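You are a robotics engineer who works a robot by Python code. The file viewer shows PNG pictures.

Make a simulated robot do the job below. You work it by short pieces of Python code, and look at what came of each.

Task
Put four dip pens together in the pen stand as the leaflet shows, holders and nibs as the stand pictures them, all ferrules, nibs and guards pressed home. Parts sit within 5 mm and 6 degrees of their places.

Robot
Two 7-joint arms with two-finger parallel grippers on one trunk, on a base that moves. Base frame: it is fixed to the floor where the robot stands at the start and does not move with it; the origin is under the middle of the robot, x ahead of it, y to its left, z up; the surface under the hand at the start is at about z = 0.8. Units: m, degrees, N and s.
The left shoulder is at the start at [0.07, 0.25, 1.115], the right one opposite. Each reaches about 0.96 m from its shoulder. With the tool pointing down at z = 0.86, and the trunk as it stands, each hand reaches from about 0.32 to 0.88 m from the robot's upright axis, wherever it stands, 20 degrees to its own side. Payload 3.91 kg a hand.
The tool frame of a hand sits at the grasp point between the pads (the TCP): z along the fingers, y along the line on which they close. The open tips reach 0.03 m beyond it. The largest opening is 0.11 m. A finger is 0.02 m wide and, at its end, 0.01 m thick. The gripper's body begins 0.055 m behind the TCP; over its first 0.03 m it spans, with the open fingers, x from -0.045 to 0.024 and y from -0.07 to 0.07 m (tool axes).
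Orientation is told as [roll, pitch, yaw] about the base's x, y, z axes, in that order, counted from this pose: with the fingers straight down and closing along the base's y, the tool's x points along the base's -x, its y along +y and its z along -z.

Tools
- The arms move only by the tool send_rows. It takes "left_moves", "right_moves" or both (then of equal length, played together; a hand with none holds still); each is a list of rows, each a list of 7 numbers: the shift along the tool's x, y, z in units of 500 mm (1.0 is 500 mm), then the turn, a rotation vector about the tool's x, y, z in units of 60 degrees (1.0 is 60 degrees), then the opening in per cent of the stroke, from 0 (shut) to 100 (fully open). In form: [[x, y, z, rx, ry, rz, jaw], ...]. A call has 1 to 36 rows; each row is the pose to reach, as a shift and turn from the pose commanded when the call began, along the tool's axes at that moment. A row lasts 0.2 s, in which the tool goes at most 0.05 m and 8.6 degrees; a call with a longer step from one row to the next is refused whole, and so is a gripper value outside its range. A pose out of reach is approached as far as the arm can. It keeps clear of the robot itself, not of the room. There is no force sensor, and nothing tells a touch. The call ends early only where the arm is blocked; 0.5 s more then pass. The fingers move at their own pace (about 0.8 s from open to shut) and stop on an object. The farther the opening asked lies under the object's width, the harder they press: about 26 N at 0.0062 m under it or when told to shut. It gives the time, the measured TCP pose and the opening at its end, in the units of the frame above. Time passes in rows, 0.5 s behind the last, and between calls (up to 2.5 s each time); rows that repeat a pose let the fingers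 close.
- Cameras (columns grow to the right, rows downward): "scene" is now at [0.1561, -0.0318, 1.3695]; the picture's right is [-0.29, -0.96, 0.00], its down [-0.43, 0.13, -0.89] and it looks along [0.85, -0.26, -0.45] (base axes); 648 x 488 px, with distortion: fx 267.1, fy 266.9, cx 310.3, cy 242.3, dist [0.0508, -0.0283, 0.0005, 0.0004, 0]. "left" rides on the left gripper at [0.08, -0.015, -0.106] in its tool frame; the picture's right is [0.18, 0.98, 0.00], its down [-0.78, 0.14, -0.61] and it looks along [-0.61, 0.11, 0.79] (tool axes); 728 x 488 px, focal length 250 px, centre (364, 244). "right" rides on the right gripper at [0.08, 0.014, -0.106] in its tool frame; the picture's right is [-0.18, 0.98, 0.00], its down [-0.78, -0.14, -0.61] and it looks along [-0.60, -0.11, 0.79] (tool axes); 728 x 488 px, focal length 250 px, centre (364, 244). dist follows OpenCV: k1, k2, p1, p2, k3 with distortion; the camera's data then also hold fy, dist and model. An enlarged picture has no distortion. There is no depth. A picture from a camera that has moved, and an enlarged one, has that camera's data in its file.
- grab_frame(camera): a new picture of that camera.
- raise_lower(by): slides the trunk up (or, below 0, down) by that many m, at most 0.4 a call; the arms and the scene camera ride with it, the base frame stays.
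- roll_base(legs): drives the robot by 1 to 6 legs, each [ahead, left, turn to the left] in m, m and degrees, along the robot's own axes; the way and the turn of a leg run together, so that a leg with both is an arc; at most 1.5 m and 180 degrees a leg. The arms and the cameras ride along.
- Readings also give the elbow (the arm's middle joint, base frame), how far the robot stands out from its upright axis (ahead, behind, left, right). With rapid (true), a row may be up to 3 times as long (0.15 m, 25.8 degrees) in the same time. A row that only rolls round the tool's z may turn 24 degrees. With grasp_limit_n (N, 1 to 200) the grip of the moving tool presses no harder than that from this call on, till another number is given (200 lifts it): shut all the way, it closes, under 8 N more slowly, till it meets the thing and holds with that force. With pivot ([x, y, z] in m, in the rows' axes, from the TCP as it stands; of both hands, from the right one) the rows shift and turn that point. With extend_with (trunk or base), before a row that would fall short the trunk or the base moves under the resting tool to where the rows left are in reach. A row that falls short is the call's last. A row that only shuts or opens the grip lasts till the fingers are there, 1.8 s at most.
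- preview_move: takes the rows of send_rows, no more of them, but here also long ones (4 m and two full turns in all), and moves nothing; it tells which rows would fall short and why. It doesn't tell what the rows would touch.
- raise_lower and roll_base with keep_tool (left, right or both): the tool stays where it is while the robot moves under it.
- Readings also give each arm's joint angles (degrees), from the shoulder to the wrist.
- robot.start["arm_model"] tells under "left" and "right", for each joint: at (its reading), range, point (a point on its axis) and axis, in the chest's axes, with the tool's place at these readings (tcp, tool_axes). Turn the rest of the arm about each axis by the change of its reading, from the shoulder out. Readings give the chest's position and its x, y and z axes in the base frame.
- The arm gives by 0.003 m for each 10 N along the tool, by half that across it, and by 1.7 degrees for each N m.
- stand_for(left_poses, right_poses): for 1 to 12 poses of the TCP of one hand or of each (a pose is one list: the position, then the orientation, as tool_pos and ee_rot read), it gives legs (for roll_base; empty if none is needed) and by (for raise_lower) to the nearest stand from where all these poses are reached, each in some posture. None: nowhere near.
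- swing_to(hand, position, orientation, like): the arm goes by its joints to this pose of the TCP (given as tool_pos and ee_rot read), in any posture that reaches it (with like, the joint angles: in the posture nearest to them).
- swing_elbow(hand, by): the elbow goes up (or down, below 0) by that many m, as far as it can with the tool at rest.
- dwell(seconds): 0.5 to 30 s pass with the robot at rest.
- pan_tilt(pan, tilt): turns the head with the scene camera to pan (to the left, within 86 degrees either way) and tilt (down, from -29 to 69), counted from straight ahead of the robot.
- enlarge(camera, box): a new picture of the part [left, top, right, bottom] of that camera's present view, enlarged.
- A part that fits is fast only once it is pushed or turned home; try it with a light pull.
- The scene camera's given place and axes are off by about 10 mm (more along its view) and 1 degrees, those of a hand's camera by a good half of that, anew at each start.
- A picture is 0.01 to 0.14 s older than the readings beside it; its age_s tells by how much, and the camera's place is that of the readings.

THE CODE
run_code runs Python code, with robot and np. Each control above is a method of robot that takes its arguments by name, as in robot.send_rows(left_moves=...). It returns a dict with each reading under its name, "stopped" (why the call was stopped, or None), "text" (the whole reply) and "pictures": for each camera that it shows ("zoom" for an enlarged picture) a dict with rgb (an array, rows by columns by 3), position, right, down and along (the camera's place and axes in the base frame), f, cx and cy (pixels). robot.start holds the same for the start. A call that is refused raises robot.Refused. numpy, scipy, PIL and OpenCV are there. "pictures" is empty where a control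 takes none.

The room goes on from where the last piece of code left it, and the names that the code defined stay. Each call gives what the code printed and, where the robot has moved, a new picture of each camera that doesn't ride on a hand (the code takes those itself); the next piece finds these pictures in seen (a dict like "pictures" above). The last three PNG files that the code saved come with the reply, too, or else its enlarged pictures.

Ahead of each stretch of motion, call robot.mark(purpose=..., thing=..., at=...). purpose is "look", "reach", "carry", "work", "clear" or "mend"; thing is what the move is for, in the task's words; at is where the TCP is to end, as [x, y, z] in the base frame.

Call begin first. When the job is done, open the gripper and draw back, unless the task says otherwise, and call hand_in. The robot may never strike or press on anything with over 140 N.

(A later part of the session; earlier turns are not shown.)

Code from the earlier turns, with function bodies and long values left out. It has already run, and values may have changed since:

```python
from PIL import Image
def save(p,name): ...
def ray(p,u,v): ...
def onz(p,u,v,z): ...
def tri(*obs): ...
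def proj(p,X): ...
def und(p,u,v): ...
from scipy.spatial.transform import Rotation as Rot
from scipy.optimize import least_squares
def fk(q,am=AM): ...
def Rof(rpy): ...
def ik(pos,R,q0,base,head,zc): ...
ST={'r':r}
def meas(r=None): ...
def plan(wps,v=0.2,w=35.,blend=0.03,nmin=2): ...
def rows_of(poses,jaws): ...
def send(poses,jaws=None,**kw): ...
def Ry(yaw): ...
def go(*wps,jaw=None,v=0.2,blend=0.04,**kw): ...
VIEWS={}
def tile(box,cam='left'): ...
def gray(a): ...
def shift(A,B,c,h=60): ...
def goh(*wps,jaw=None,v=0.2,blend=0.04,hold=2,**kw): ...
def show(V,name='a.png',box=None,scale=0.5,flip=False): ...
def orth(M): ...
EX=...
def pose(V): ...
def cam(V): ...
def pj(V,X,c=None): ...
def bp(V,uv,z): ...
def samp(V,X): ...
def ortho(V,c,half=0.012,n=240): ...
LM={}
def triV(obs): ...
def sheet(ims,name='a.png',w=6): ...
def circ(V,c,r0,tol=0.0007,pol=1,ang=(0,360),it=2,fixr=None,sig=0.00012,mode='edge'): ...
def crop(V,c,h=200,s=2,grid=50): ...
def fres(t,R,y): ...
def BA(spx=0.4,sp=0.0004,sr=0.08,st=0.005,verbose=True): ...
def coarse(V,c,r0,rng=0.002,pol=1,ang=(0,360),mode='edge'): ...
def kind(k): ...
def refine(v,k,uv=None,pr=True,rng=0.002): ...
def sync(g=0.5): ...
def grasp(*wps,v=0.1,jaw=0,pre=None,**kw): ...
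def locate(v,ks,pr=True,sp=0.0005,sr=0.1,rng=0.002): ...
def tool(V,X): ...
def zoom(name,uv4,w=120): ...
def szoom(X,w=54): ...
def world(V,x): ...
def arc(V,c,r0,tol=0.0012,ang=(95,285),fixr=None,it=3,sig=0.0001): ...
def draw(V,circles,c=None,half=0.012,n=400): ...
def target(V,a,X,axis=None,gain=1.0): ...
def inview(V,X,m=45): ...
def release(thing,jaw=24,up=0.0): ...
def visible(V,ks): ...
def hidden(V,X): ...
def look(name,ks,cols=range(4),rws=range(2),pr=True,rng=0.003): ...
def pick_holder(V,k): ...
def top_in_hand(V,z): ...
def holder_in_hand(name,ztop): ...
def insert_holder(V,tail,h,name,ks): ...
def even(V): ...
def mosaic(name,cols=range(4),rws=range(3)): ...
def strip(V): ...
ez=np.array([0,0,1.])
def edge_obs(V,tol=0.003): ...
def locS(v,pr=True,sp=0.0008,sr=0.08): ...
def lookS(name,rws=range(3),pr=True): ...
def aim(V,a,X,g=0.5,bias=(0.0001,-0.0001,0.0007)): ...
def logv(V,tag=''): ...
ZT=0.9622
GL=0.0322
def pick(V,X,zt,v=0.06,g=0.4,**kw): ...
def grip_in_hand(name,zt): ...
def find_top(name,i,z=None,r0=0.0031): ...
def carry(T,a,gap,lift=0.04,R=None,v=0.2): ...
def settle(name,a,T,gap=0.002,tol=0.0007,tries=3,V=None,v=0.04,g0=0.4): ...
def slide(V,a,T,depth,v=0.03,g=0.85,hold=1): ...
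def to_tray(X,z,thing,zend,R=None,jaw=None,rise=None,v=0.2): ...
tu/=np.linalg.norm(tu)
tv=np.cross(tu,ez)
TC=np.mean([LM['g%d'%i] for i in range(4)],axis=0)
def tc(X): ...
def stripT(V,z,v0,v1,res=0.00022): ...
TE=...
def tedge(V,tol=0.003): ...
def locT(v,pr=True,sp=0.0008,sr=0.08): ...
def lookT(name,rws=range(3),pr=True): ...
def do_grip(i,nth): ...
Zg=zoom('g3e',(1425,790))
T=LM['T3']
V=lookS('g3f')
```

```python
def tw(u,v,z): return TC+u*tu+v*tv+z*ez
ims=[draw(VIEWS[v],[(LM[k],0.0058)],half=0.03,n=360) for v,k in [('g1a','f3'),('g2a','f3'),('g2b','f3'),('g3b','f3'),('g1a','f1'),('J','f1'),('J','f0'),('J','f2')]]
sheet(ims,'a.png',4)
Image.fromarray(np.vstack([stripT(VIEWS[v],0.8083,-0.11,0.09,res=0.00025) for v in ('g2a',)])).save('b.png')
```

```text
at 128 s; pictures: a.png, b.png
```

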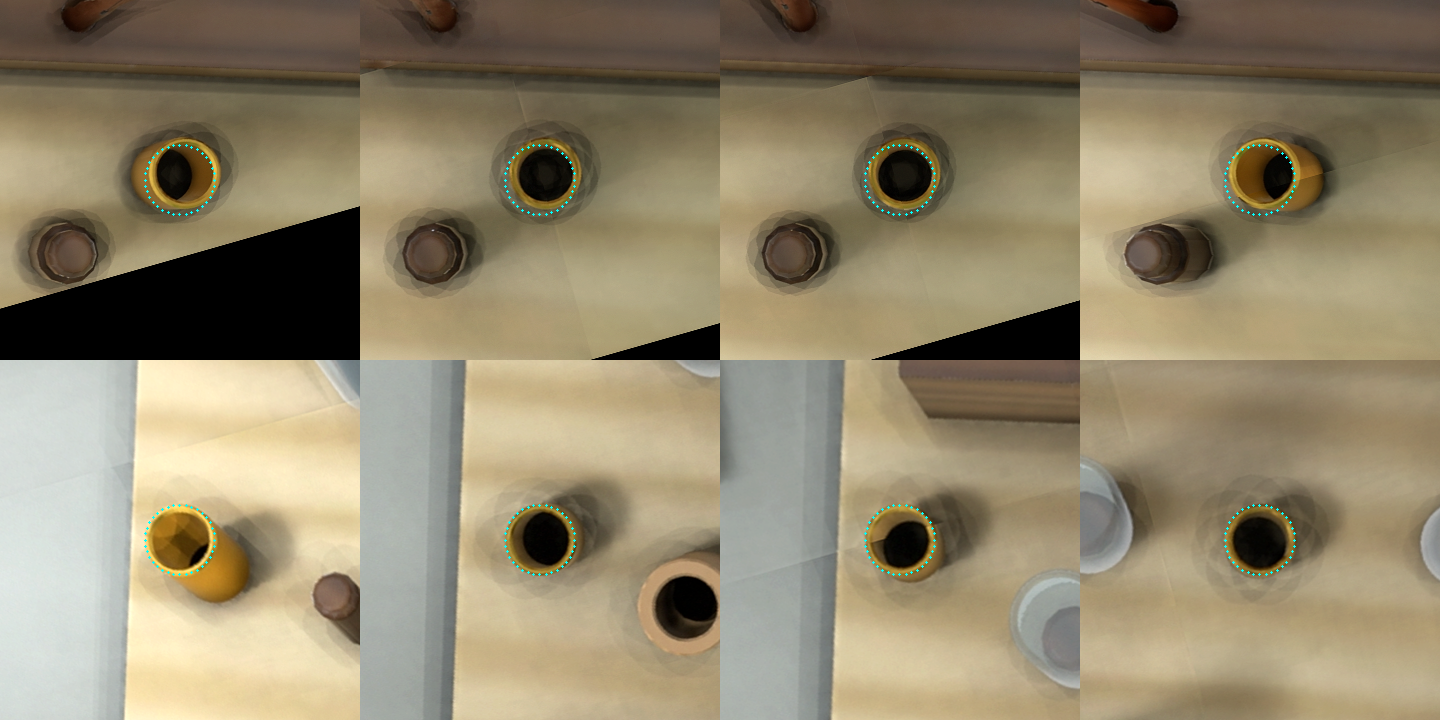

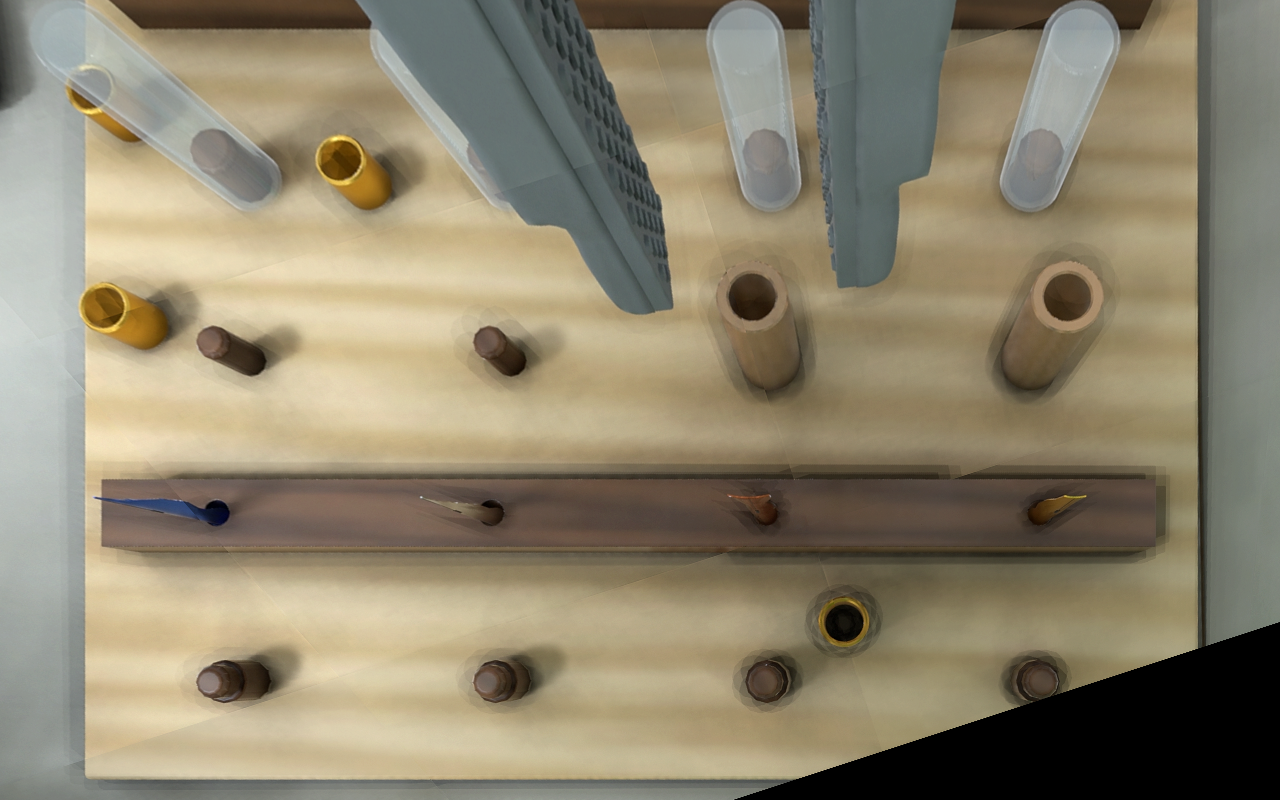

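```python
def toward(V,c):
    C,_=cam(V);return np.degrees(np.arctan2(C[1]-c[1],C[0]-c[0]))
c,rr,e=arc(VIEWS['g2b'],[0.7614,-0.2485,0.8178],0.0058,tol=0.0005,ang=(0,360));print('f3',c,rr,e);LM['f3']=np.array([c[0],c[1],0.8182])
c,ri,e=circ(VIEWS['g2b'],[c[0],c[1],0.8083],0.0045,tol=0.0006);print('inner',c,ri,e)
for v,k in [('g1a','f1'),('g2a','f1'),('g2a','f2'),('g3b','f3'),('g1b','f3'),('X','f0')]:
    V=VIEWS[v];a=toward(V,LM[k])
    ct,r1,e1=arc(V,[*LM[k][:2],0.8178],0.0058,tol=0.0005,ang=(a+100,a+260),fixr=0.0058)
    cb,r2,e2=arc(V,[*LM[k][:2],0.8085],0.0058,tol=0.0008,ang=(a-75,a+75),fixr=0.0058)
    print(v,k,round(a),((ct-LM[k])*1000).round(2),round(e1,3),((cb-LM[k])*1000).round(2),round(e2,3))
# guards
GU=[tw(0.0975-0.065*i,0.045,0.8083) for i in range(4)]
for v,i in [('g2a',2),('g2a',3),('g2a',0),('X',1),('X',2),('X',0)]:
    V=VIEWS[v];a=toward(V,GU[i]);cb,r2,e2=arc(V,GU[i],0.007,tol=0.0012,ang=(a-80,a+80));print('guard',v,i,tc(cb),r2,round(e2,3))
def clearance(X,yaw,op,skip=()):
    R=Ry(yaw);out=[]
    for (y0,y1,z0) in ((op/2,op/2+0.0105,0.810),(op/2,op/2+0.015,0.836)):
        pts=np.array([[x,s*y,0] for s in(-1,1) for x in np.linspace(-0.01,0.01,11) for y in np.linspace(y0,y1,6)])@R.T+X
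        P=np.array([tc(p)[:2] for p in pts]);d=[]
        for i in range(4):
            u=0.0975-0.065*i
            d.append((np.hypot(P[:,0]-u,P[:,1]-0.045).min()-0.0072,'guard'))
            d.append((np.hypot(P[:,0]-u,P[:,1]+0.04).min()-0.005,'nib'))
            if z0<0.82:
                d.append((np.hypot(P[:,0]-u,P[:,1]).min()-0.0043,'peg'));d.append((np.hypot(P[:,0]-u,P[:,1]+0.08).min()-0.0052,'fpeg'))
        def box(v0,v1): return np.hypot(np.clip(np.abs(P[:,0])-0.125,0,None),np.clip(np.maximum(v0-P[:,1],P[:,1]-v1),0,None)).min()
        d.append((box(0.083,0.107),'rack'))
        if z0<0.82: d.append((box(-0.048,-0.032),'nibrack'))
        out+=d
    m=min(out);return round(m[0]*1000,1),m[1]
for k in ('f0','f1','f2','f3'):
    print(k,[(y,)+clearance(LM[k],y,0.018) for y in range(-40,100,5)])
```

```text
f3 [ 0.7615 -0.2487  0.8178] 0.0059268148489849785 0.04123819377102844
inner [ 0.7619 -0.2486  0.8083] 0.004669709143974031 0.06005604860971408
g1a f1 -129 [ 0.26 -0.27 -0.45] 0.08 [-0.16 -0.14 -9.75] 0.016
g2a f1 -117 [ 0.13 -0.   -0.45] 0.056 [-0.09 -0.14 -9.75] 0.027
g2a f2 -136 [ 0.41 -0.06 -0.43] 0.07 [-0.1  -0.21 -9.73] 0.022
g3b f3 -101 [ 0.26  0.48 -0.4 ] 0.037 [ 0.21 -0.15 -9.7 ] 0.022
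g1b f3 95 [ 0.13 -0.39 -0.4 ] 0.021 [ 0.27  0.13 -9.7 ] 0.022
X f0 -162 [ 0.4  -0.04 -0.48] 0.04 [-0.38 -0.06 -9.78] 0.043
guard g2a 2 [-0.0326  0.0448  0.8083] 0.0076300895117670225 0.01
guard g2a 3 [-0.0975  0.0447  0.8083] 0.007624307047489589 0.011
guard g2a 0 [0.0978 0.0452 0.8083] 0.00792776591215651 0.104
guard X 1 [0.0327 0.0448 0.8083] 0.007619131567210125 0.01
guard X 2 [-0.0322  0.0447  0.8083] 0.0076110076499563955 0.012
guard X 0 [0.0976 0.0447 0.8083] 0.007609316837733551 0.025
f0 [(-40, np.float64(1.7), 'guard'), (-35, np.float64(2.1), 'guard'), (-30, np.float64(2.2), 'guard'), (-25, np.float64(2.2), 'guard'), (-20, np.float64(1.8), 'guard'), (-15, np.float64(1.2), 'guard'), (-10, np.float64(0.4), 'guard'), (-5, np.float64(0.3), 'guard'), (0, np.float64(1.1), 'guard'), (5, np.float64(2.5), 'guard'), (10, np.float64(4.2), 'guard'), (15, np.float64(6.0), 'rack'), (20, np.float64(4.3), 'rack'), (25, np.float64(2.7), 'rack'), (30, np.float64(1.4), 'rack'), (35, np.float64(0.1), 'rack'), (40, np.float64(0.0), 'rack'), (45, np.float64(0.0), 'rack'), (50, np.float64(0.0), 'rack'), (55, np.float64(0.0), 'rack'), (60, np.float64(0.0), 'rack'), (65, np.float64(0.0), 'rack'), (70, np.float64(0.0), 'rack'), (75, np.float64(0.0), 'rack'), (80, np.float64(0.0), 'rack'), (85, np.float64(0.0), 'rack'), (90, np.float64(0.0), 'rack'), (95, np.float64(0.0), 'rack')]
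f1 [(-40, np.float64(2.5), 'peg'), (-35, np.float64(3.2), 'peg'), (-30, np.float64(3.8), 'peg'), (-25, np.float64(4.0), 'peg'), (-20, np.float64(4.1), 'peg'), (-15, np.float64(4.0), 'peg'), (-10, np.float64(3.7), 'peg'), (-5, np.float64(3.2), 'peg'), (0, np.float64(2.4), 'peg'), (5, np.float64(1.8), 'peg'), (10, np.float64(1.8), 'peg'), (15, np.float64(2.6), 'peg'), (20, np.float64(3.9), 'peg'), (25, np.float64(5.5), 'peg'), (30, np.float64(7.1), 'peg'), (35, np.float64(8.6), 'peg'), (40, np.float64(9.9), 'peg'), (45, np.float64(11.0), 'peg'), (50, np.float64(12.0), 'peg'), (55, np.float64(12.8), 'peg'), (60, np.float64(13.4), 'guard'), (65, np.float64(12.7), 'guard'), (70, np.float64(12.0), 'guard'), (75, np.float64(11.9), 'guard'), (80, np.float64(12.2), 'guard'), (85, np.float64(12.7), 'peg'), (90, np.float64(11.9), 'peg'), (95, np.float64(11.0), 'peg')]
f2 [(-40, np.float64(-0.4), 'guard'), (-35, np.float64(-2.4), 'guard'), (-30, np.float64(-3.7), 'guard'), (-25, np.float64(-3.6), 'guard'), (-20, np.float64(-2.8), 'guard'), (-15, np.float64(-2.2), 'guard'), (-10, np.float64(-1.9), 'guard'), (-5, np.float64(-1.8), 'guard'), (0, np.float64(-1.9), 'guard'), (5, np.float64(-2.2), 'guard'), (10, np.float64(-2.8), 'guard'), (15, np.float64(-3.6), 'guard'), (20, np.float64(-3.6), 'guard'), (25, np.float64(-2.3), 'guard'), (30, np.float64(-0.3), 'guard'), (35, np.float64(1.8), 'guard'), (40, np.float64(3.6), 'guard'), (45, np.float64(5.3), 'guard'), (50, np.float64(6.9), 'guard'), (55, np.float64(8.3), 'guard'), (60, np.float64(9.4), 'guard'), (65, np.float64(10.4), 'guard'), (70, np.float64(11.2), 'guard'), (75, np.float64(12.1), 'guard'), (80, np.float64(13.1), 'guard'), (85, np.float64(14.1), 'guard'), (90, np.float64(13.1), 'guard'), (95, np.float64(12.1), 'guard')]
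f3 [(-40, np.float64(0.0), 'nibrack'), (-35, np.float64(0.0), 'nibrack'), (-30, np.float64(0.0), 'nibrack'), (-25, np.float64(1.2), 'nibrack'), (-20, np.float64(2.5), 'nibrack'), (-15, np.float64(2.6), 'fpeg'), (-10, np.float64(1.3), 'fpeg'), (-5, np.float64(-0.3), 'fpeg'), (0, np.float64(-1.9), 'fpeg'), (5, np.float64(-3.5), 'fpeg'), (10, np.float64(-3.7), 'fpeg'), (15, np.float64(-2.9), 'fpeg'), (20, np.float64(-2.3), 'fpeg'), (25, np.float64(-1.9), 'fpeg'), (30, np.float64(-1.6), 'fpeg'), (35, np.float64(-1.5), 'fpeg'), (40, np.float64(-1.6), 'fpeg'), (45, np.float64(-1.9), 'fpeg'), (50, np.float64(-2.3), 'fpeg'), (55, np.float64(-2.9), 'fpeg'), (60, np.float64(-3.7), 'fpeg'), (65, np.float64(-3.5), 'fpeg'), (70, np.float64(-1.9), 'fpeg'), (75, np.float64(-0.3), 'fpeg'), (80, np.float64(0.0), 'nibrack'), (85, np.float64(0.0), 'nibrack'), (90, np.float64(0.0), 'nibrack'), (95, np.float64(0.0), 'nibrack')]
at 128 s; pictures: none, as the robot has not moved
```

```python
def to_tray(X,z,thing,zend,R=None,jaw=None,rise=None,v=0.2,zv=0.905):
    robot.mark(purpose='reach',thing=thing,at=[float(X[0]),float(X[1]),float(zend)])
    p=ST['cp'].copy();R0_=ST['cR'];R=R0_ if R is None else R
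    zr=rise or 1.012
    m=np.array([min(0.865,X[0]+0.03),p[1]+0.45*(X[1]-p[1]),zr-0.005])
    Rm=Rot.from_rotvec(0.5*Rot.from_matrix(R@R0_.T).as_rotvec()).as_matrix()@R0_
    P=plan([((p[0],p[1],zr),R0_),(m,Rm),((X[0],X[1],zv),R),((X[0],X[1],z),R)],v=v,blend=0.022)
    P+=[P[-1]]*2
    j=[ST['jaw'] if (jaw is None or i<len(P)//2) else jaw for i in range(len(P))]
    return send(P,j)
RB=ST['cR']@Ry(5).T     # commanded orientation that reads as level
def Rc(yaw): return Rot.from_euler('z',yaw-5,degrees=True).as_matrix()@RB@Ry(5)
print(Rot.from_matrix(RB).as_rotvec()*57.3)
release('fourth cork grip',jaw=26)
to_tray(LM['f1']-[0.0004,-0.0008,0],0.861,'first ferrule',0.840,R=Rc(32),jaw=17)
V=lookT('f1a');logv(V);show(V)
def ferr_on_tray(name,k):
    V=VIEWS[name];Zf=zoom(name,pj(V,LM[k]));a=toward(Zf,LM[k])
    ct,r1,e1=arc(Zf,[*LM[k][:2],0.8178],0.00585,tol=0.0006,ang=(a+100,a+260),fixr=0.00585)
    cb,r2,e2=arc(Zf,[*LM[k][:2],0.8086],0.00585,tol=0.0008,ang=(a-75,a+75),fixr=0.00585)
    print(k,((ct-LM[k])*1000).round(2),round(e1,3),((cb-LM[k])*1000).round(2),round(e2,3))
    return Zf,ct,cb
Zf,ct,cb=ferr_on_tray('f1a','f1');sheet([draw(Zf,[(ct,0.00585),(cb,0.00585)])],'b.png',1);print(V['p']-LM['f1'])
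```

```text
[-0. -0.  0.]
t 129.1 n 1 stop None pos [0.9423 0.0121 0.9572] rot [0.0, 0.2, 5.1] err mm [ 0.21 -1.32  1.68] open 0.0282 elbow [0.6326, 0.1917, 1.2564] q [46.8, 87.6, -64.9, 68.2, -84.5, 72.6, -141.8] chest z 1.2752
t 132.1 n 13 stop None pos [ 0.8415 -0.0771  0.8624] rot [0.0, 0.0, 32.0] err mm [-0.77 -1.3   1.4 ] open 0.0189 elbow [0.6416, 0.1776, 1.2373] q [44.2, 84.2, -74.0, 85.8, -92.6, 60.0, -92.4] chest z 1.2763
f1a dpose [-0.15  0.5  -1.07  0.04 -0.09 -0.01] {'nb': (0.01, 13), 'nf': (-0.05, 8), 'nl': (0.08, 4), 'hf': (0.01, 23), 'tl': (-0.02, 18), 'tf': (0.07, 5)}
   true-cmd [-0.92 -0.8   0.33]
f1 [-0.04  0.15 -0.45] 0.041 [-0.21 -0.12 -9.65] 0.019
[-0.0013  0.      0.0431]
at 132 s; pictures: scene, a.png, b.png
```

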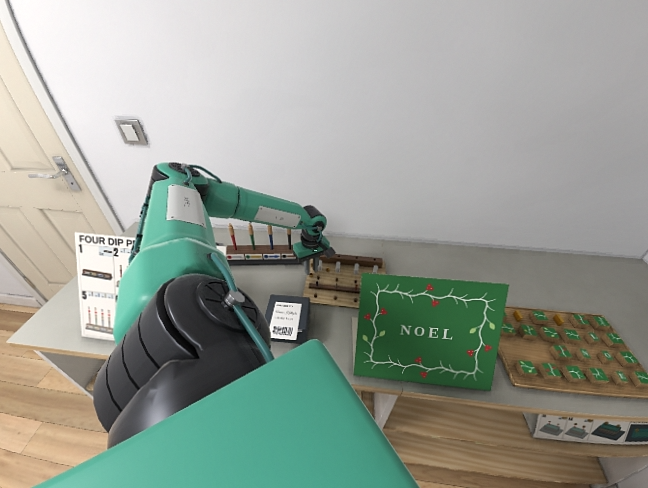

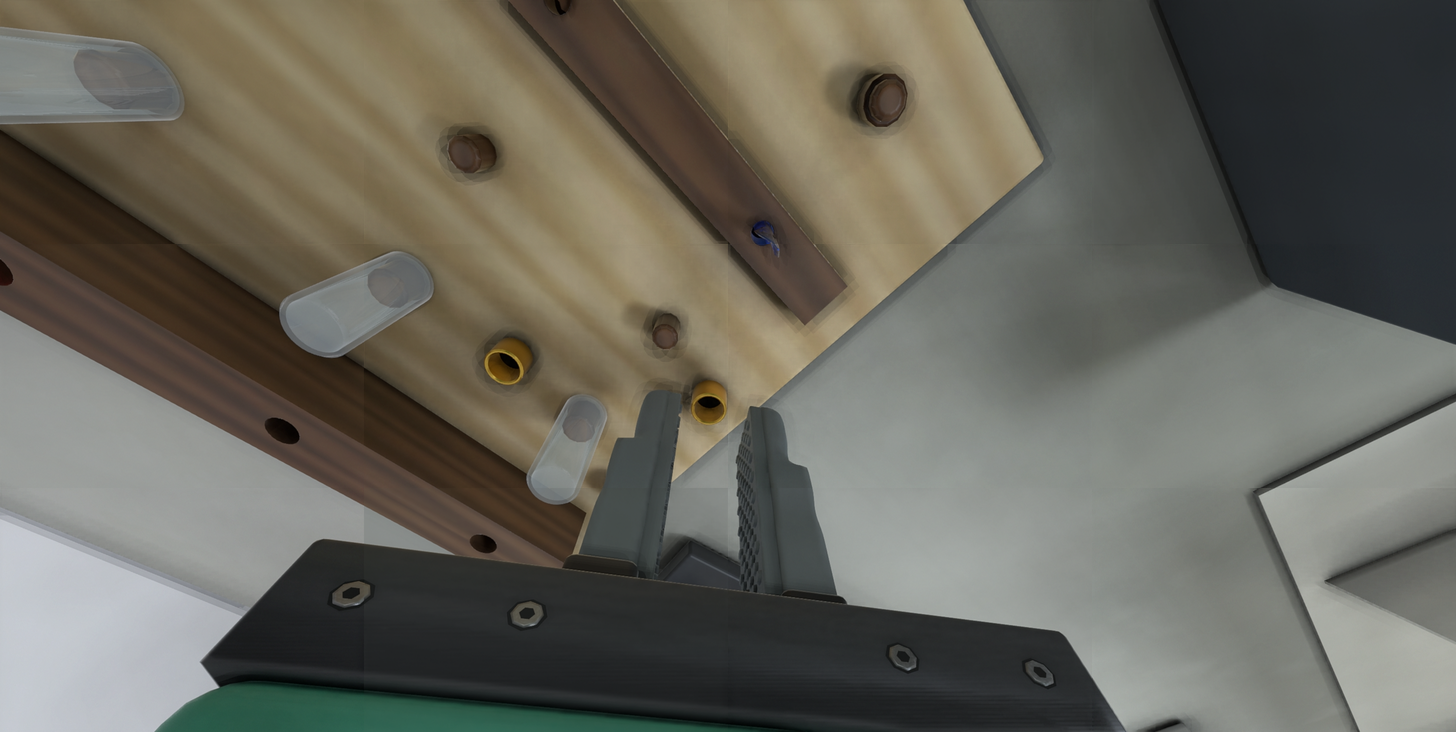

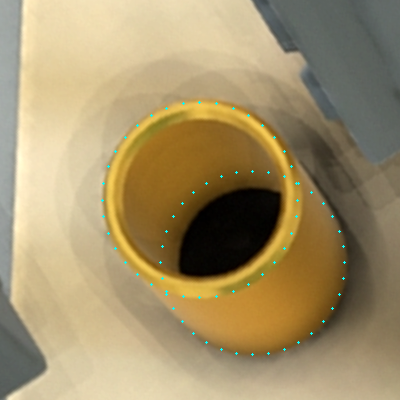

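```python
FT=0.8180;FL=0.0092   # outline rings: top at 0.8178, bottom at 0.8086
def ferr_in_hand(name,zb,x0=0.0):
    "zb: tool z of the lower outline ring"
    Zf=zoom(name,(1425,800),w=90);c0=world(Zf,[x0,0,zb]);a=toward(Zf,c0)
    cb,r2,e2=arc(Zf,c0,0.00585,tol=0.0015,ang=(a-62,a+62),fixr=0.00585,it=4);bot=tool(Zf,cb)
    ct,r1,e1=arc(Zf,world(Zf,bot-[0,0,FL]),0.00585,tol=0.0007,ang=(a+125,a+235),fixr=0.00585);top=tool(Zf,ct)
    print('ferrule top',(top*1000).round(2),round(e1,3),'bottom',(bot*1000).round(2),round(e2,3))
    return top,bot,Zf,draw(Zf,[(ct,0.00585),(cb,0.00585)],half=0.014)
Xf=np.array([*((ct+cb)/2)[:2],0.8182])
pick(V,Xf,0.0218,v=0.05)
V=lookT('f1b');logv(V)
xf=tool(V,[Xf[0],Xf[1],0.8086]);print(xf*1000)
top,bot,Zf,im=ferr_in_hand('f1b',xf[2],xf[0]);sheet([im],'a.png',1);save(Zf,'b.png')
```

```text
t 133.6 n 5 stop None pos [ 0.8411 -0.0761  0.8405] rot [0.0, 0.0, 32.1] err mm [-1.72  0.12  1.05] open 0.0109 elbow [0.6453, 0.1706, 1.2272] q [42.9, 82.4, -74.5, 83.6, -92.7, 58.1, -92.9] chest z 1.2763
f1b dpose [ 0.97 -0.07 -0.23  0.06 -0.02 -0.08] {'nb': (0.03, 14), 'nf': (0.04, 10), 'nl': (0.16, 8), 'hf': (-0.0, 14), 'tl': (-0.07, 15), 'tf': (0.03, 4)}
   true-cmd [-0.75  0.05  0.82]
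[-0.1567 -0.6261 31.6698]
ferrule top [-0.53  0.24 22.47] 0.025 bottom [-0.42 -0.03 31.67] 0.021
at 134 s; pictures: scene, a.png, b.png
```

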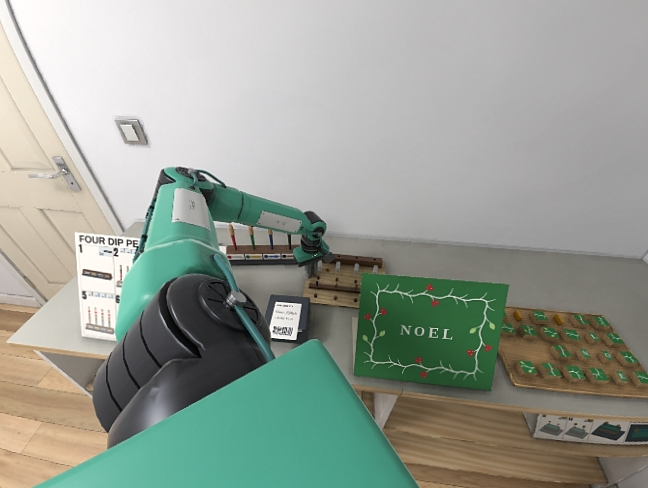

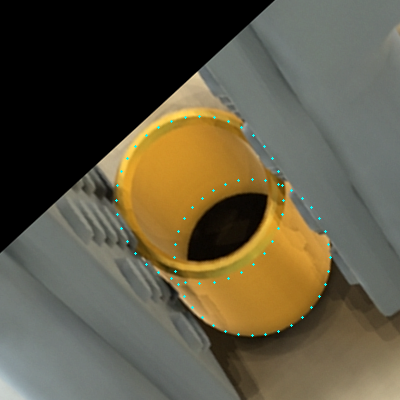

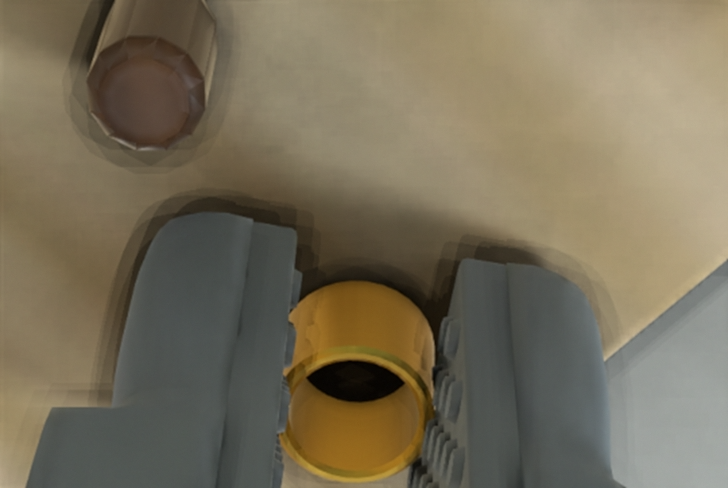

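```python
zb=xf[2];fb=bot+[0,0,0.0003]
T=LM['T0'];robot.mark(purpose='carry',thing='first ferrule onto the red holder',at=[T[0],T[1],0.982])
carry(T,fb,0.021,lift=0.055,R=Rc(7))
V=lookS('f1c');logv(V)
top,bot,Zf,im=ferr_in_hand('f1c',zb,bot[0]);fb=bot+[0,0,0.0003]
T,Zt,im2=find_top('f1c',0);LM['T0']=T
print('bottom-T',(world(V,fb)-T)*1000);sheet([im,im2],'a.png',2);save(Zt,'b.png')
```

```text
t 137.0 n 16 stop None pos [0.9204 0.2157 1.013 ] rot [-0.2, 0.2, 7.2] err mm [ 2.14 -0.26 -1.47] open 0.0109 elbow [0.5714, 0.2639, 1.3309] q [51.6, 105.2, -80.8, 65.1, -68.1, 69.3, -162.4] chest z 1.2734
f1c dpose [-0.77  0.27  0.36 -0.08  0.07 -0.12] {'back': (0.06, 46), 'left': (-0.03, 24), 'right': (-0.04, 21), 'label': (0.03, 57)}
   true-cmd [ 1.37  0.01 -1.11]
ferrule top [-1.02  0.02 22.47] 0.043 bottom [-0.48 -0.01 31.67] 0.017
T0 [0.9187 0.2159 0.9622] lean [0.19 0.02] r 3.1 0.019
bottom-T [ 1.2309 -0.0204 19.1895]
at 137 s; pictures: scene, a.png, b.png
```

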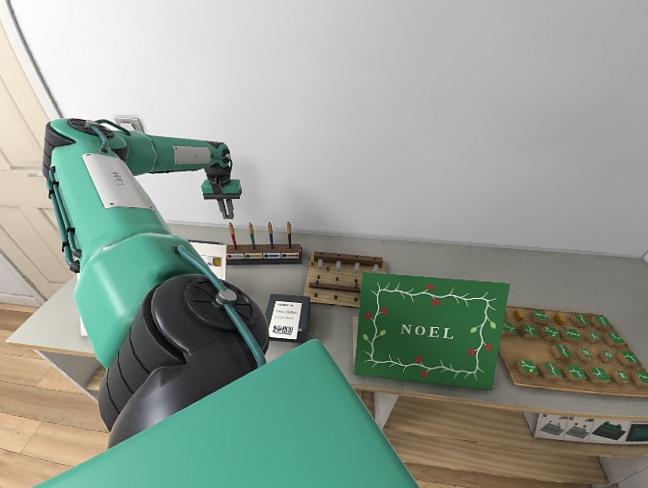

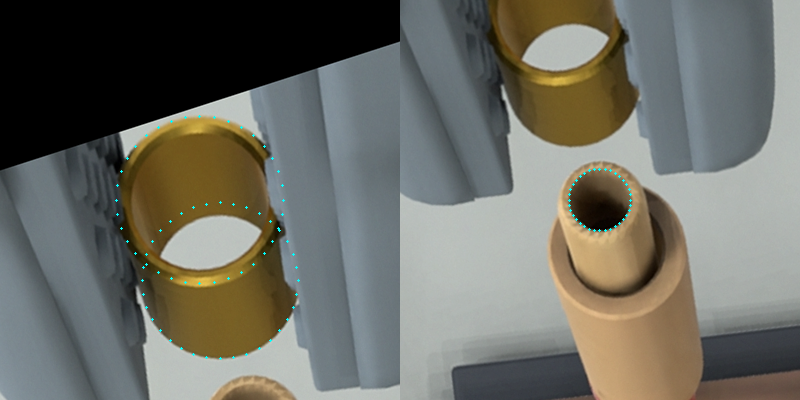

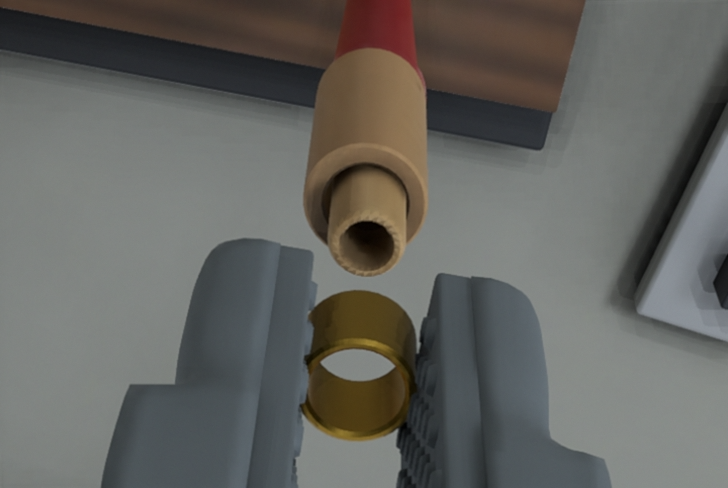

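```python
BIAS=(0.0004,-0.0003,0.0001)
def aim(V,a,X,g=0.5):
    p,R=pose(V);e=p-ST['cp'];e=g*e+(1-g)*np.array(BIAS)
    return np.asarray(X)-R@np.asarray(a)-e,ST['cR']
V,ok=settle('f1d',fb,T,V=V,gap=0.0018,tol=0.0007)
if ok:
    slide(V,fb,T,0.004,v=0.012,g=0.6)
    V=lookS('f1e');logv(V);print('bottom-T',(world(V,fb)-T)*1000)
    top,bot2,Zf,im=ferr_in_hand('f1e',zb,bot[0]);save(Zf,'a.png')
    save(szoom(T+[0,0.004,-0.03],40),'b.png')
```

```text
t 138.1 n 4 stop None pos [0.9195 0.2147 0.9958] rot [-0.3, 0.2, 7.2] err mm [ 1.89 -1.47 -0.55] open 0.0109 elbow [0.5763, 0.2604, 1.3254] q [51.2, 104.2, -82.8, 64.7, -67.0, 67.0, -162.7] chest z 1.2734
   true-cmd [ 1.29 -1.06 -0.92]
   offset [ 0.53 -0.91  1.26]
t 138.7 n 2 stop None pos [0.9182 0.2154 0.9955] rot [-0.2, 0.2, 7.2] err mm [ 0.77 -1.37 -0.98] open 0.0109 elbow [0.5772, 0.2634, 1.3258] q [51.2, 104.4, -82.8, 64.9, -67.0, 67.0, -162.7] chest z 1.2734
   true-cmd [ 0.97 -0.96 -0.41]
   offset [ 0.04 -0.17  1.9 ]
t 139.8 n 5 stop None pos [0.9179 0.2166 0.9912] rot [-0.2, 0.3, 7.2] err mm [ 0.28 -0.08  0.82] open 0.0109 elbow [0.5765, 0.2608, 1.3246] q [51.1, 104.0, -83.5, 64.7, -66.6, 66.3, -162.8] chest z 1.2734
f1e dpose [ 0.33 -0.97 -0.85 -0.05 -0.01 -0.1 ] {'back': (0.04, 46), 'left': (0.01, 24), 'right': (-0.05, 19), 'label': (0.03, 58)}
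   true-cmd [ 0.61 -1.05 -0.03]
bottom-T [-0.1804 -0.347  -3.8248]
ferrule top [-1.03  0.03 22.47] 0.043 bottom [-0.46  0.   31.67] 0.042
at 140 s; pictures: scene, a.png, b.png
```

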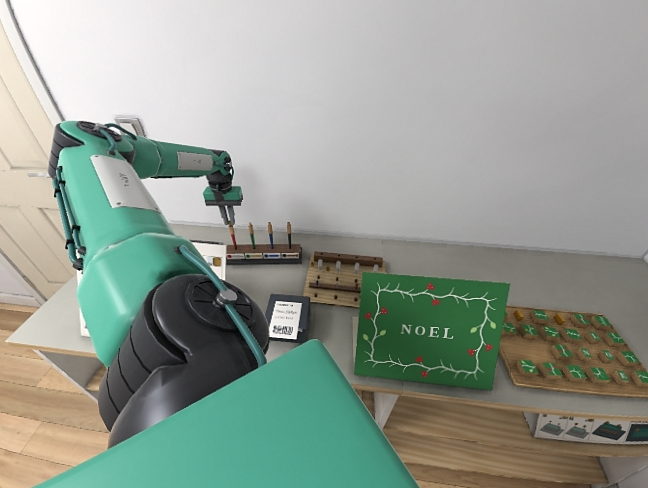

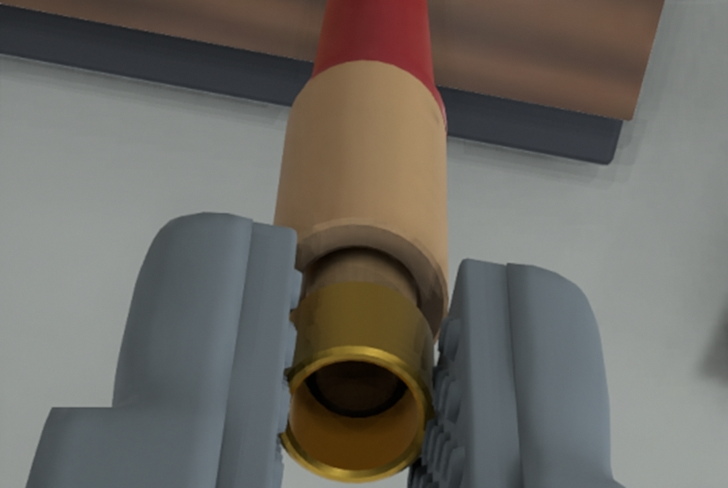

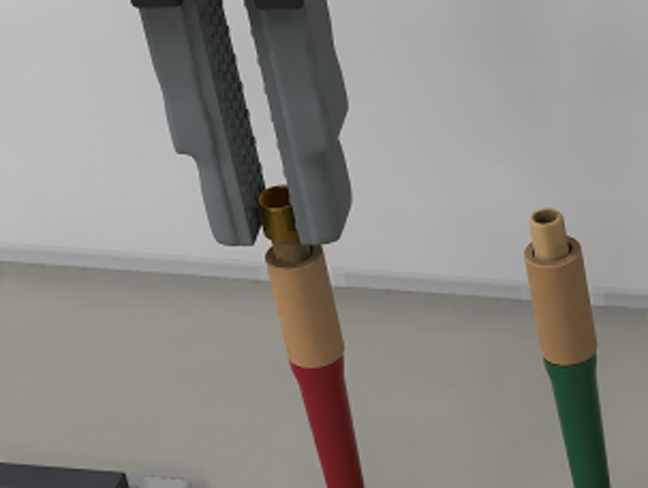

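```python
robot.mark(purpose='work',thing='press the first ferrule home',at=[T[0],T[1],0.982])
r=goh(aim(V,fb,T+[0,0,-0.015],g=0.7),v=0.015,hold=1)
V=lookS('f1f');logv(V);print('bottom-T',(world(V,fb)-T)*1000)
top,bot2,Zf,im=ferr_in_hand('f1f',zb,bot[0]);save(Zf,'a.png')
save(szoom(T+[0,0.004,-0.03],40),'b.png')
```

```text
t 141.2 n 6 stop None pos [0.9175 0.2172 0.9826] rot [-0.3, 0.0, 7.3] err mm [-0.36  0.4   3.44] open 0.0109 elbow [0.5781, 0.2579, 1.3243] q [50.8, 103.7, -84.6, 64.5, -65.8, 64.9, -163.1] chest z 1.2744
f1f dpose [-0.5  -0.98  0.33 -0.06  0.01 -0.11] {'back': (0.02, 45), 'left': (0.01, 24), 'right': (-0.03, 19), 'label': (0.0, 58)}
   true-cmd [-0.86 -0.58  3.77]
bottom-T [ -1.2471   0.2042 -11.2352]
ferrule top [-0.48  0.06 22.47] 0.08 bottom [-0.46  0.01 31.67] 0.024
at 141 s; pictures: scene, a.png, b.png
```

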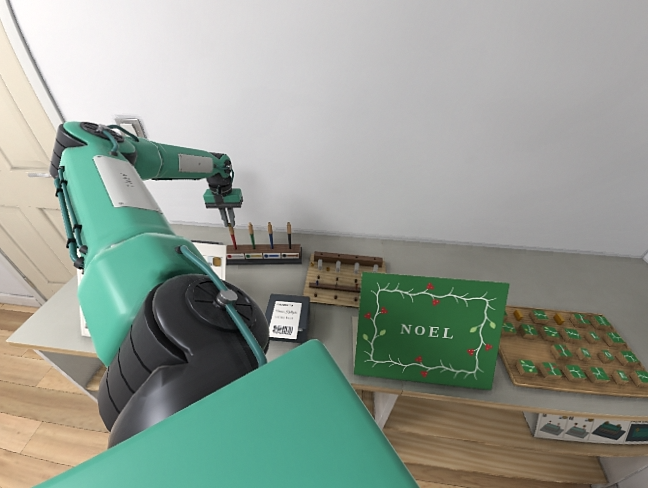

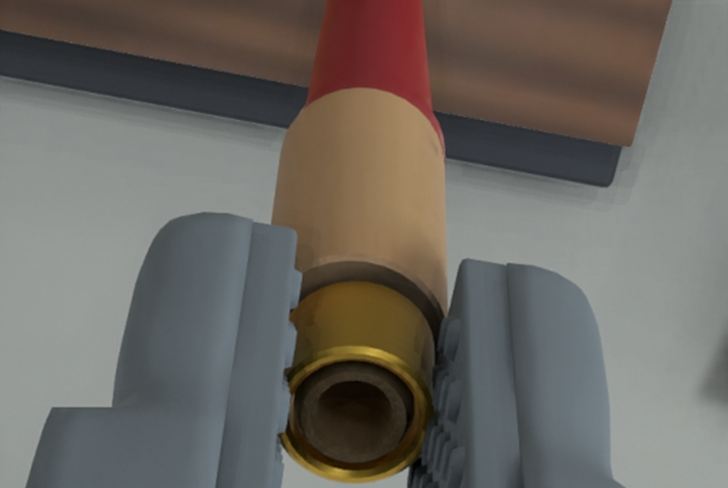

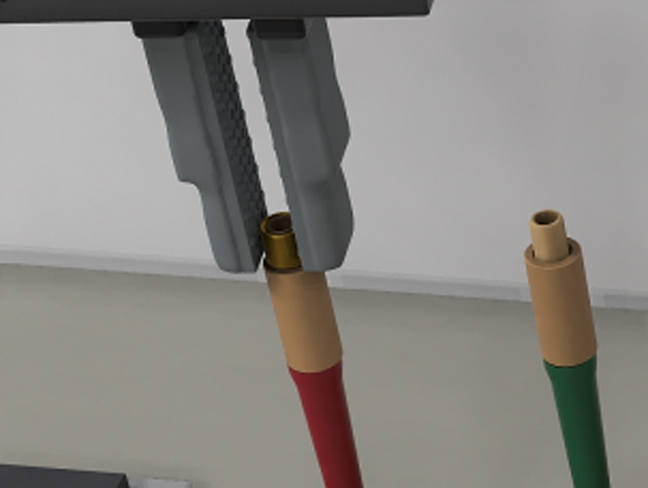

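```python
Zf=zoom('f1f',(1425,790),w=90)
a=toward(Zf,world(Zf,fb))
for z in (0.031,0.032,0.033,0.034):
    c,rr,e=arc(Zf,world(Zf,[fb[0],0,z]),0.00746,tol=0.0005,ang=(a-45,a+45),fixr=0.00746,it=2);print('cork top',z,tool(Zf,c)*1000,round(e,3))
for z in (0.063,0.064,0.065,0.066):
    c,rr,e=arc(Zf,world(Zf,[fb[0],0,z]),0.00746,tol=0.0009,ang=(a-60,a+60),fixr=0.00746,it=3);print('cork bottom',z,tool(Zf,c)*1000,round(e,3))
for z in (0.021,0.022,0.023):
    c,rr,e=circ(Zf,world(Zf,[fb[0],0,z]),0.0033,tol=0.0006);print('tenon top',z,tool(Zf,c)*1000,rr,round(e,3))
im=Image.fromarray(np.clip(Zf['rgb'][200:488,230:500].astype(float)*1.8,0,255).astype(np.uint8)).resize((810,864),Image.BICUBIC);im.save('a.png')
Sz=szoom(T+[0,0.004,-0.03],24);save(Sz,'b.png')
```

```text
cork top 0.031 [-0.1153 -0.5181 31.0033] 0.036
cork top 0.032 [-0.633  -0.4362 32.0026] 0.038
cork top 0.033 [-1.1019 -0.1705 33.0008] 0.032
cork top 0.034 [-1.0073 -0.3373 34.0019] 0.013
cork bottom 0.063 [ 0.1529 -0.4346 63.0029] 0.014
cork bottom 0.064 [-0.26   -0.3817 64.0024] 0.012
cork bottom 0.065 [-0.6736 -0.3264 65.0019] 0.009
cork bottom 0.066 [-1.0858 -0.2704 66.0015] 0.006
tenon top 0.021 [-0.1492 -0.1463 21.001 ] 0.003115352056726039 0.072
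tenon top 0.022 [-0.7717 -0.0597 22.0003] 0.0031429036174716956 0.073
tenon top 0.023 [-1.3827  0.0191 22.9996] 0.0031633125324413637 0.066
at 141 s; pictures: a.png, b.png
```

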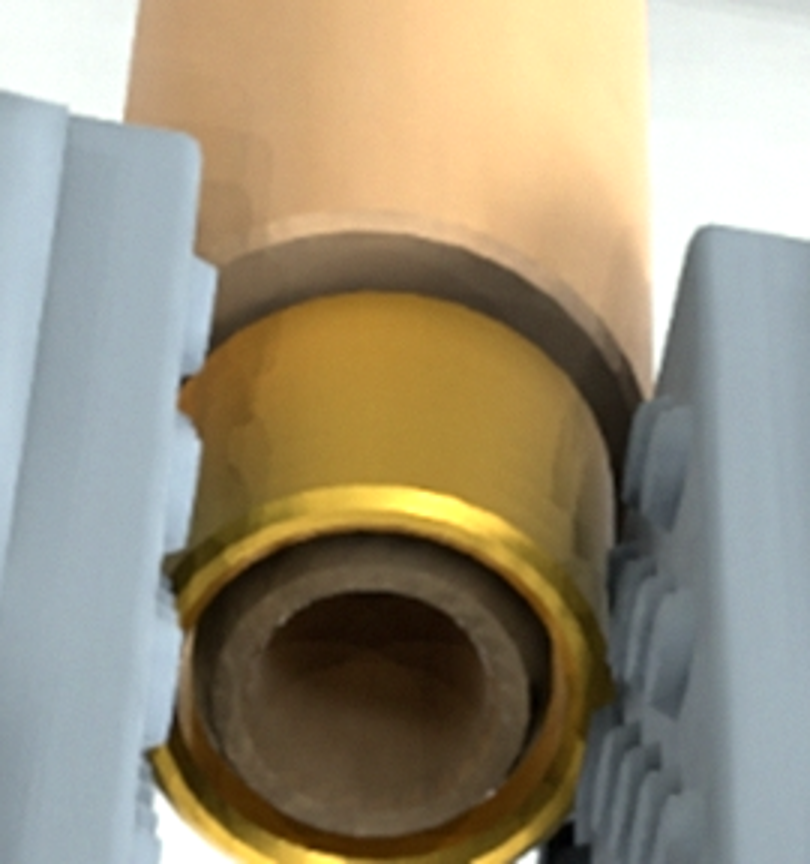

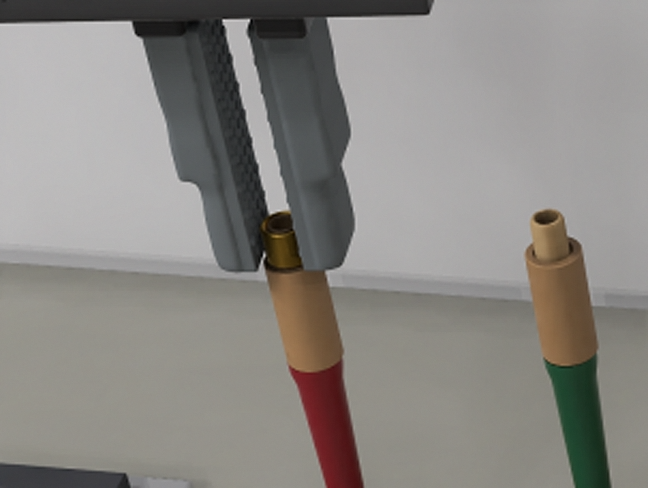

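```python
def seat_state(name,fb):
    Zf=zoom(name,(1425,790),w=90);a=toward(Zf,world(Zf,fb))
    cb,_,e=arc(Zf,world(Zf,fb-[0,0,0.0003]),0.00585,tol=0.0008,ang=(a-55,a+55),fixr=0.00585,it=3);b=tool(Zf,cb)
    slip=(fb[0]-b[0])/((EX['t'][0]-fb[0]-0.00585)/(fb[2]-EX['t'][2]))
    z=fb[2]-0.0100-slip
    c=coarse(Zf,world(Zf,[fb[0],0,z]),0.00312,rng=0.0015);c,rr,e2=circ(Zf,c,0.00312,tol=0.0003);t=tool(Zf,c)
    up=(fb[0]-t[0])/((EX['t'][0]-fb[0])/(z-EX['t'][2]))
    print('slip in fingers mm',round(slip*1000,2),'| tenon top above ferrule top mm',round(up*1000,2),'y',round(t[1]*1000,2),'r',round(rr*1000,2),round(e2,3))
    return Zf,slip,up
seat_state('f1f',fb)
r=goh((ST['cp']+[0.0004,0,-0.0035],ST['cR']),v=0.01,hold=1)
V=lookS('f1g');logv(V);print('bottom-T',(world(V,fb)-T)*1000)
Zf,_,_=seat_state('f1g',fb);save(Zf,'a.png')
save(szoom(T+[0,0.004,-0.03],40),'b.png')
```

```text
slip in fingers mm -0.04 | tenon top above ferrule top mm 0.5 y -0.05 r 3.15 0.07
t 142.1 n 4 stop None pos [0.918  0.2177 0.9824] rot [-0.4, -0.1, 7.2] err mm [-0.26  0.9   6.74] open 0.0109 elbow [0.579, 0.2588, 1.3203] q [50.8, 103.4, -84.7, 64.1, -65.6, 64.8, -163.4] chest z 1.2737
f1g dpose [-0.4  -0.8   0.2  -0.06  0.    0.03] {'back': (0.0, 47), 'left': (0.01, 24), 'right': (-0.01, 17), 'label': (0.0, 59)}
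   true-cmd [-0.67  0.1   6.93]
bottom-T [ -0.5849   0.8398 -11.5725]
slip in fingers mm -0.04 | tenon top above ferrule top mm 0.64 y -0.0 r 3.15 0.044
at 142 s; pictures: scene, a.png, b.png
```

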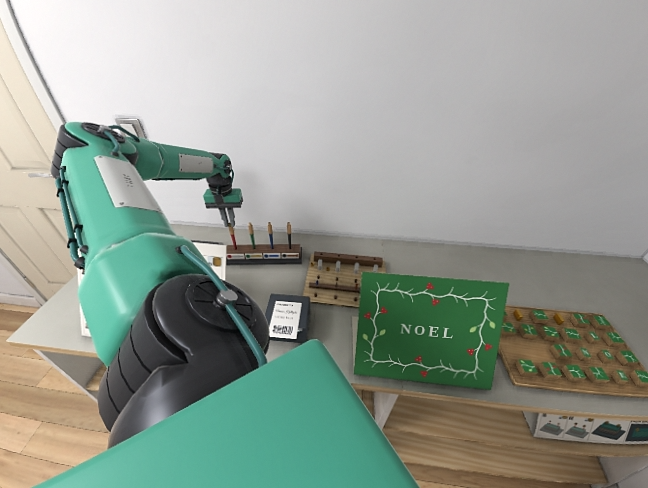

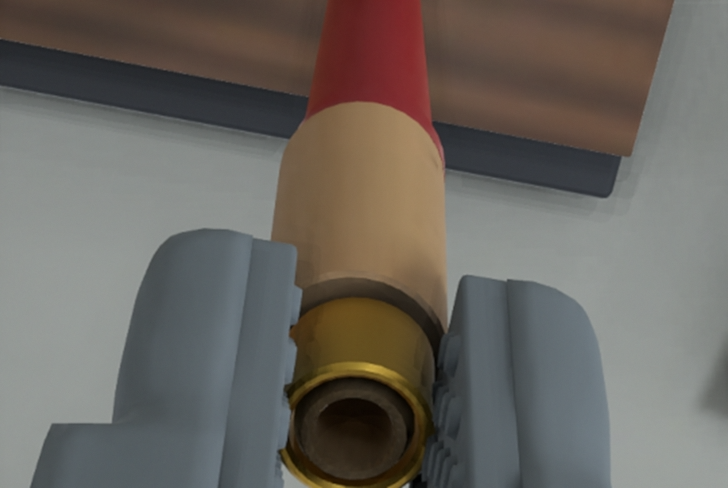

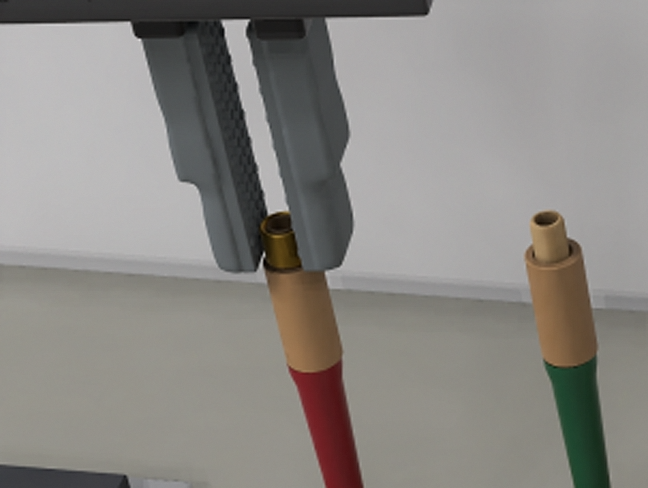

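```python
robot.mark(purpose='work',thing='light pull on the first ferrule',at=[T[0],T[1],0.986])
r=goh(aim(V,fb,T+[0,0,-0.0078],g=0.0),v=0.02,hold=1)
V=lookS('f1h');logv(V);print('bottom-T',(world(V,fb)-T)*1000)
Zf,_,_=seat_state('f1h',fb);save(Zf,'a.png')
save(szoom(T+[0,0.004,-0.03],40),'b.png')
```

```text
t 143.5 n 5 stop None pos [0.9188 0.2158 0.9857] rot [-0.2, 0.4, 7.1] err mm [ 1.02 -0.56 -0.57] open 0.0109 elbow [0.5791, 0.2588, 1.3214] q [50.7, 103.7, -83.7, 64.4, -66.1, 65.8, -163.1] chest z 1.2748
f1h dpose [ 0.29  0.4   0.86 -0.07 -0.01 -0.  ] {'back': (0.02, 44), 'left': (-0.02, 24), 'right': (-0.03, 22), 'label': (0.01, 57)}
   true-cmd [ 1.31 -0.16  0.3 ]
bottom-T [ 0.6239  0.2081 -7.6076]
slip in fingers mm 0.01 | tenon top above ferrule top mm 0.62 y -0.02 r 3.13 0.046
at 144 s; pictures: scene, a.png, b.png
```

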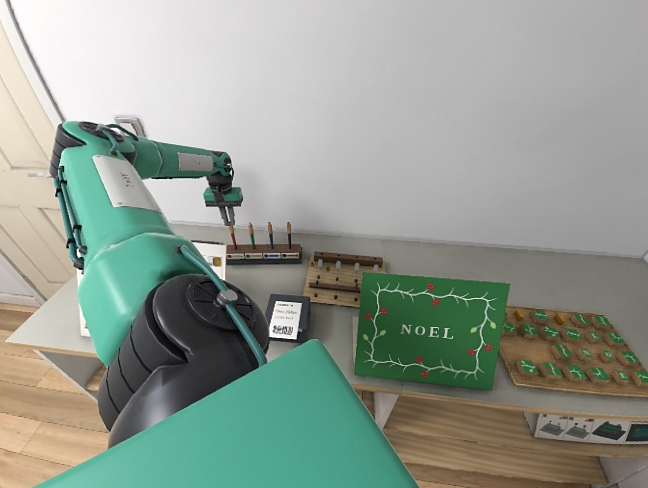

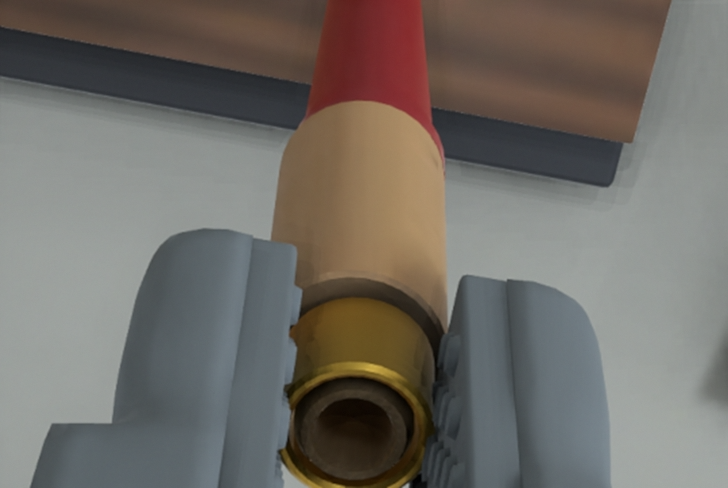

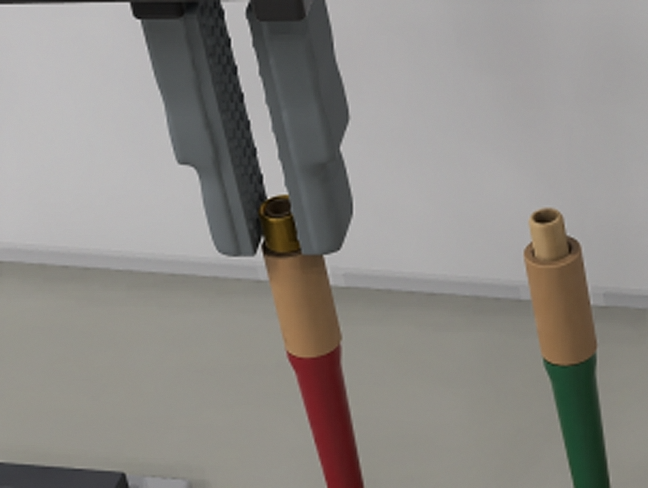

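```python
r=goh(aim(V,fb,T+[0,0,-0.0115],g=0.3),v=0.02,hold=0)
release('first ferrule',jaw=20)
to_tray(LM['f0'],0.872,'second ferrule',0.840,R=Rc(15),jaw=16.5,rise=1.015,zv=0.915)
V=lookT('f0a');logv(V);show(V)
Zf,ct,cb=ferr_on_tray('f0a','f0');sheet([draw(Zf,[(ct,0.00585),(cb,0.00585)])],'b.png',1);print(V['p']-LM['f0'])
save(szoom([0.92,-0.03,0.90],70),'c.png')
```

```text
t 144.5 n 2 stop None pos [0.9174 0.2174 0.9843] rot [-0.3, 0.3, 7.1] err mm [-0.39  1.15  1.79] open 0.0109 elbow [0.5758, 0.2605, 1.3223] q [50.6, 103.7, -84.3, 64.4, -65.7, 65.2, -163.3] chest z 1.2748
t 145.3 n 1 stop None pos [0.9171 0.2177 0.9844] rot [-0.3, 0.3, 7.1] err mm [-0.69  1.45  1.89] open 0.0219 elbow [0.5758, 0.2605, 1.3223] q [50.6, 103.7, -84.3, 64.4, -65.7, 65.2, -163.3] chest z 1.2748
t 148.6 n 16 stop None pos [ 0.8954 -0.0768  0.8723] rot [-0.1, 0.2, 14.9] err mm [ 0.86 -1.36  0.3 ] open 0.0176 elbow [0.6501, 0.1551, 1.2223] q [49.0, 80.5, -73.8, 74.6, -89.4, 64.7, -118.2] chest z 1.2739
f0a dpose [-0.37  0.41  0.41  0.08 -0.    0.06] {'nb': (-0.0, 6), 'nl': (0.2, 13), 'hf': (-0.0, 24), 'tl': (-0.08, 21)}
   true-cmd [ 0.48 -0.94  0.71]
f0 [ 0.3   0.14 -0.48] 0.017 [-0.17  0.01 -9.68] 0.017
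[ 0.0005 -0.0009  0.0544]
at 149 s; pictures: scene, a.png, b.png, c.png
```

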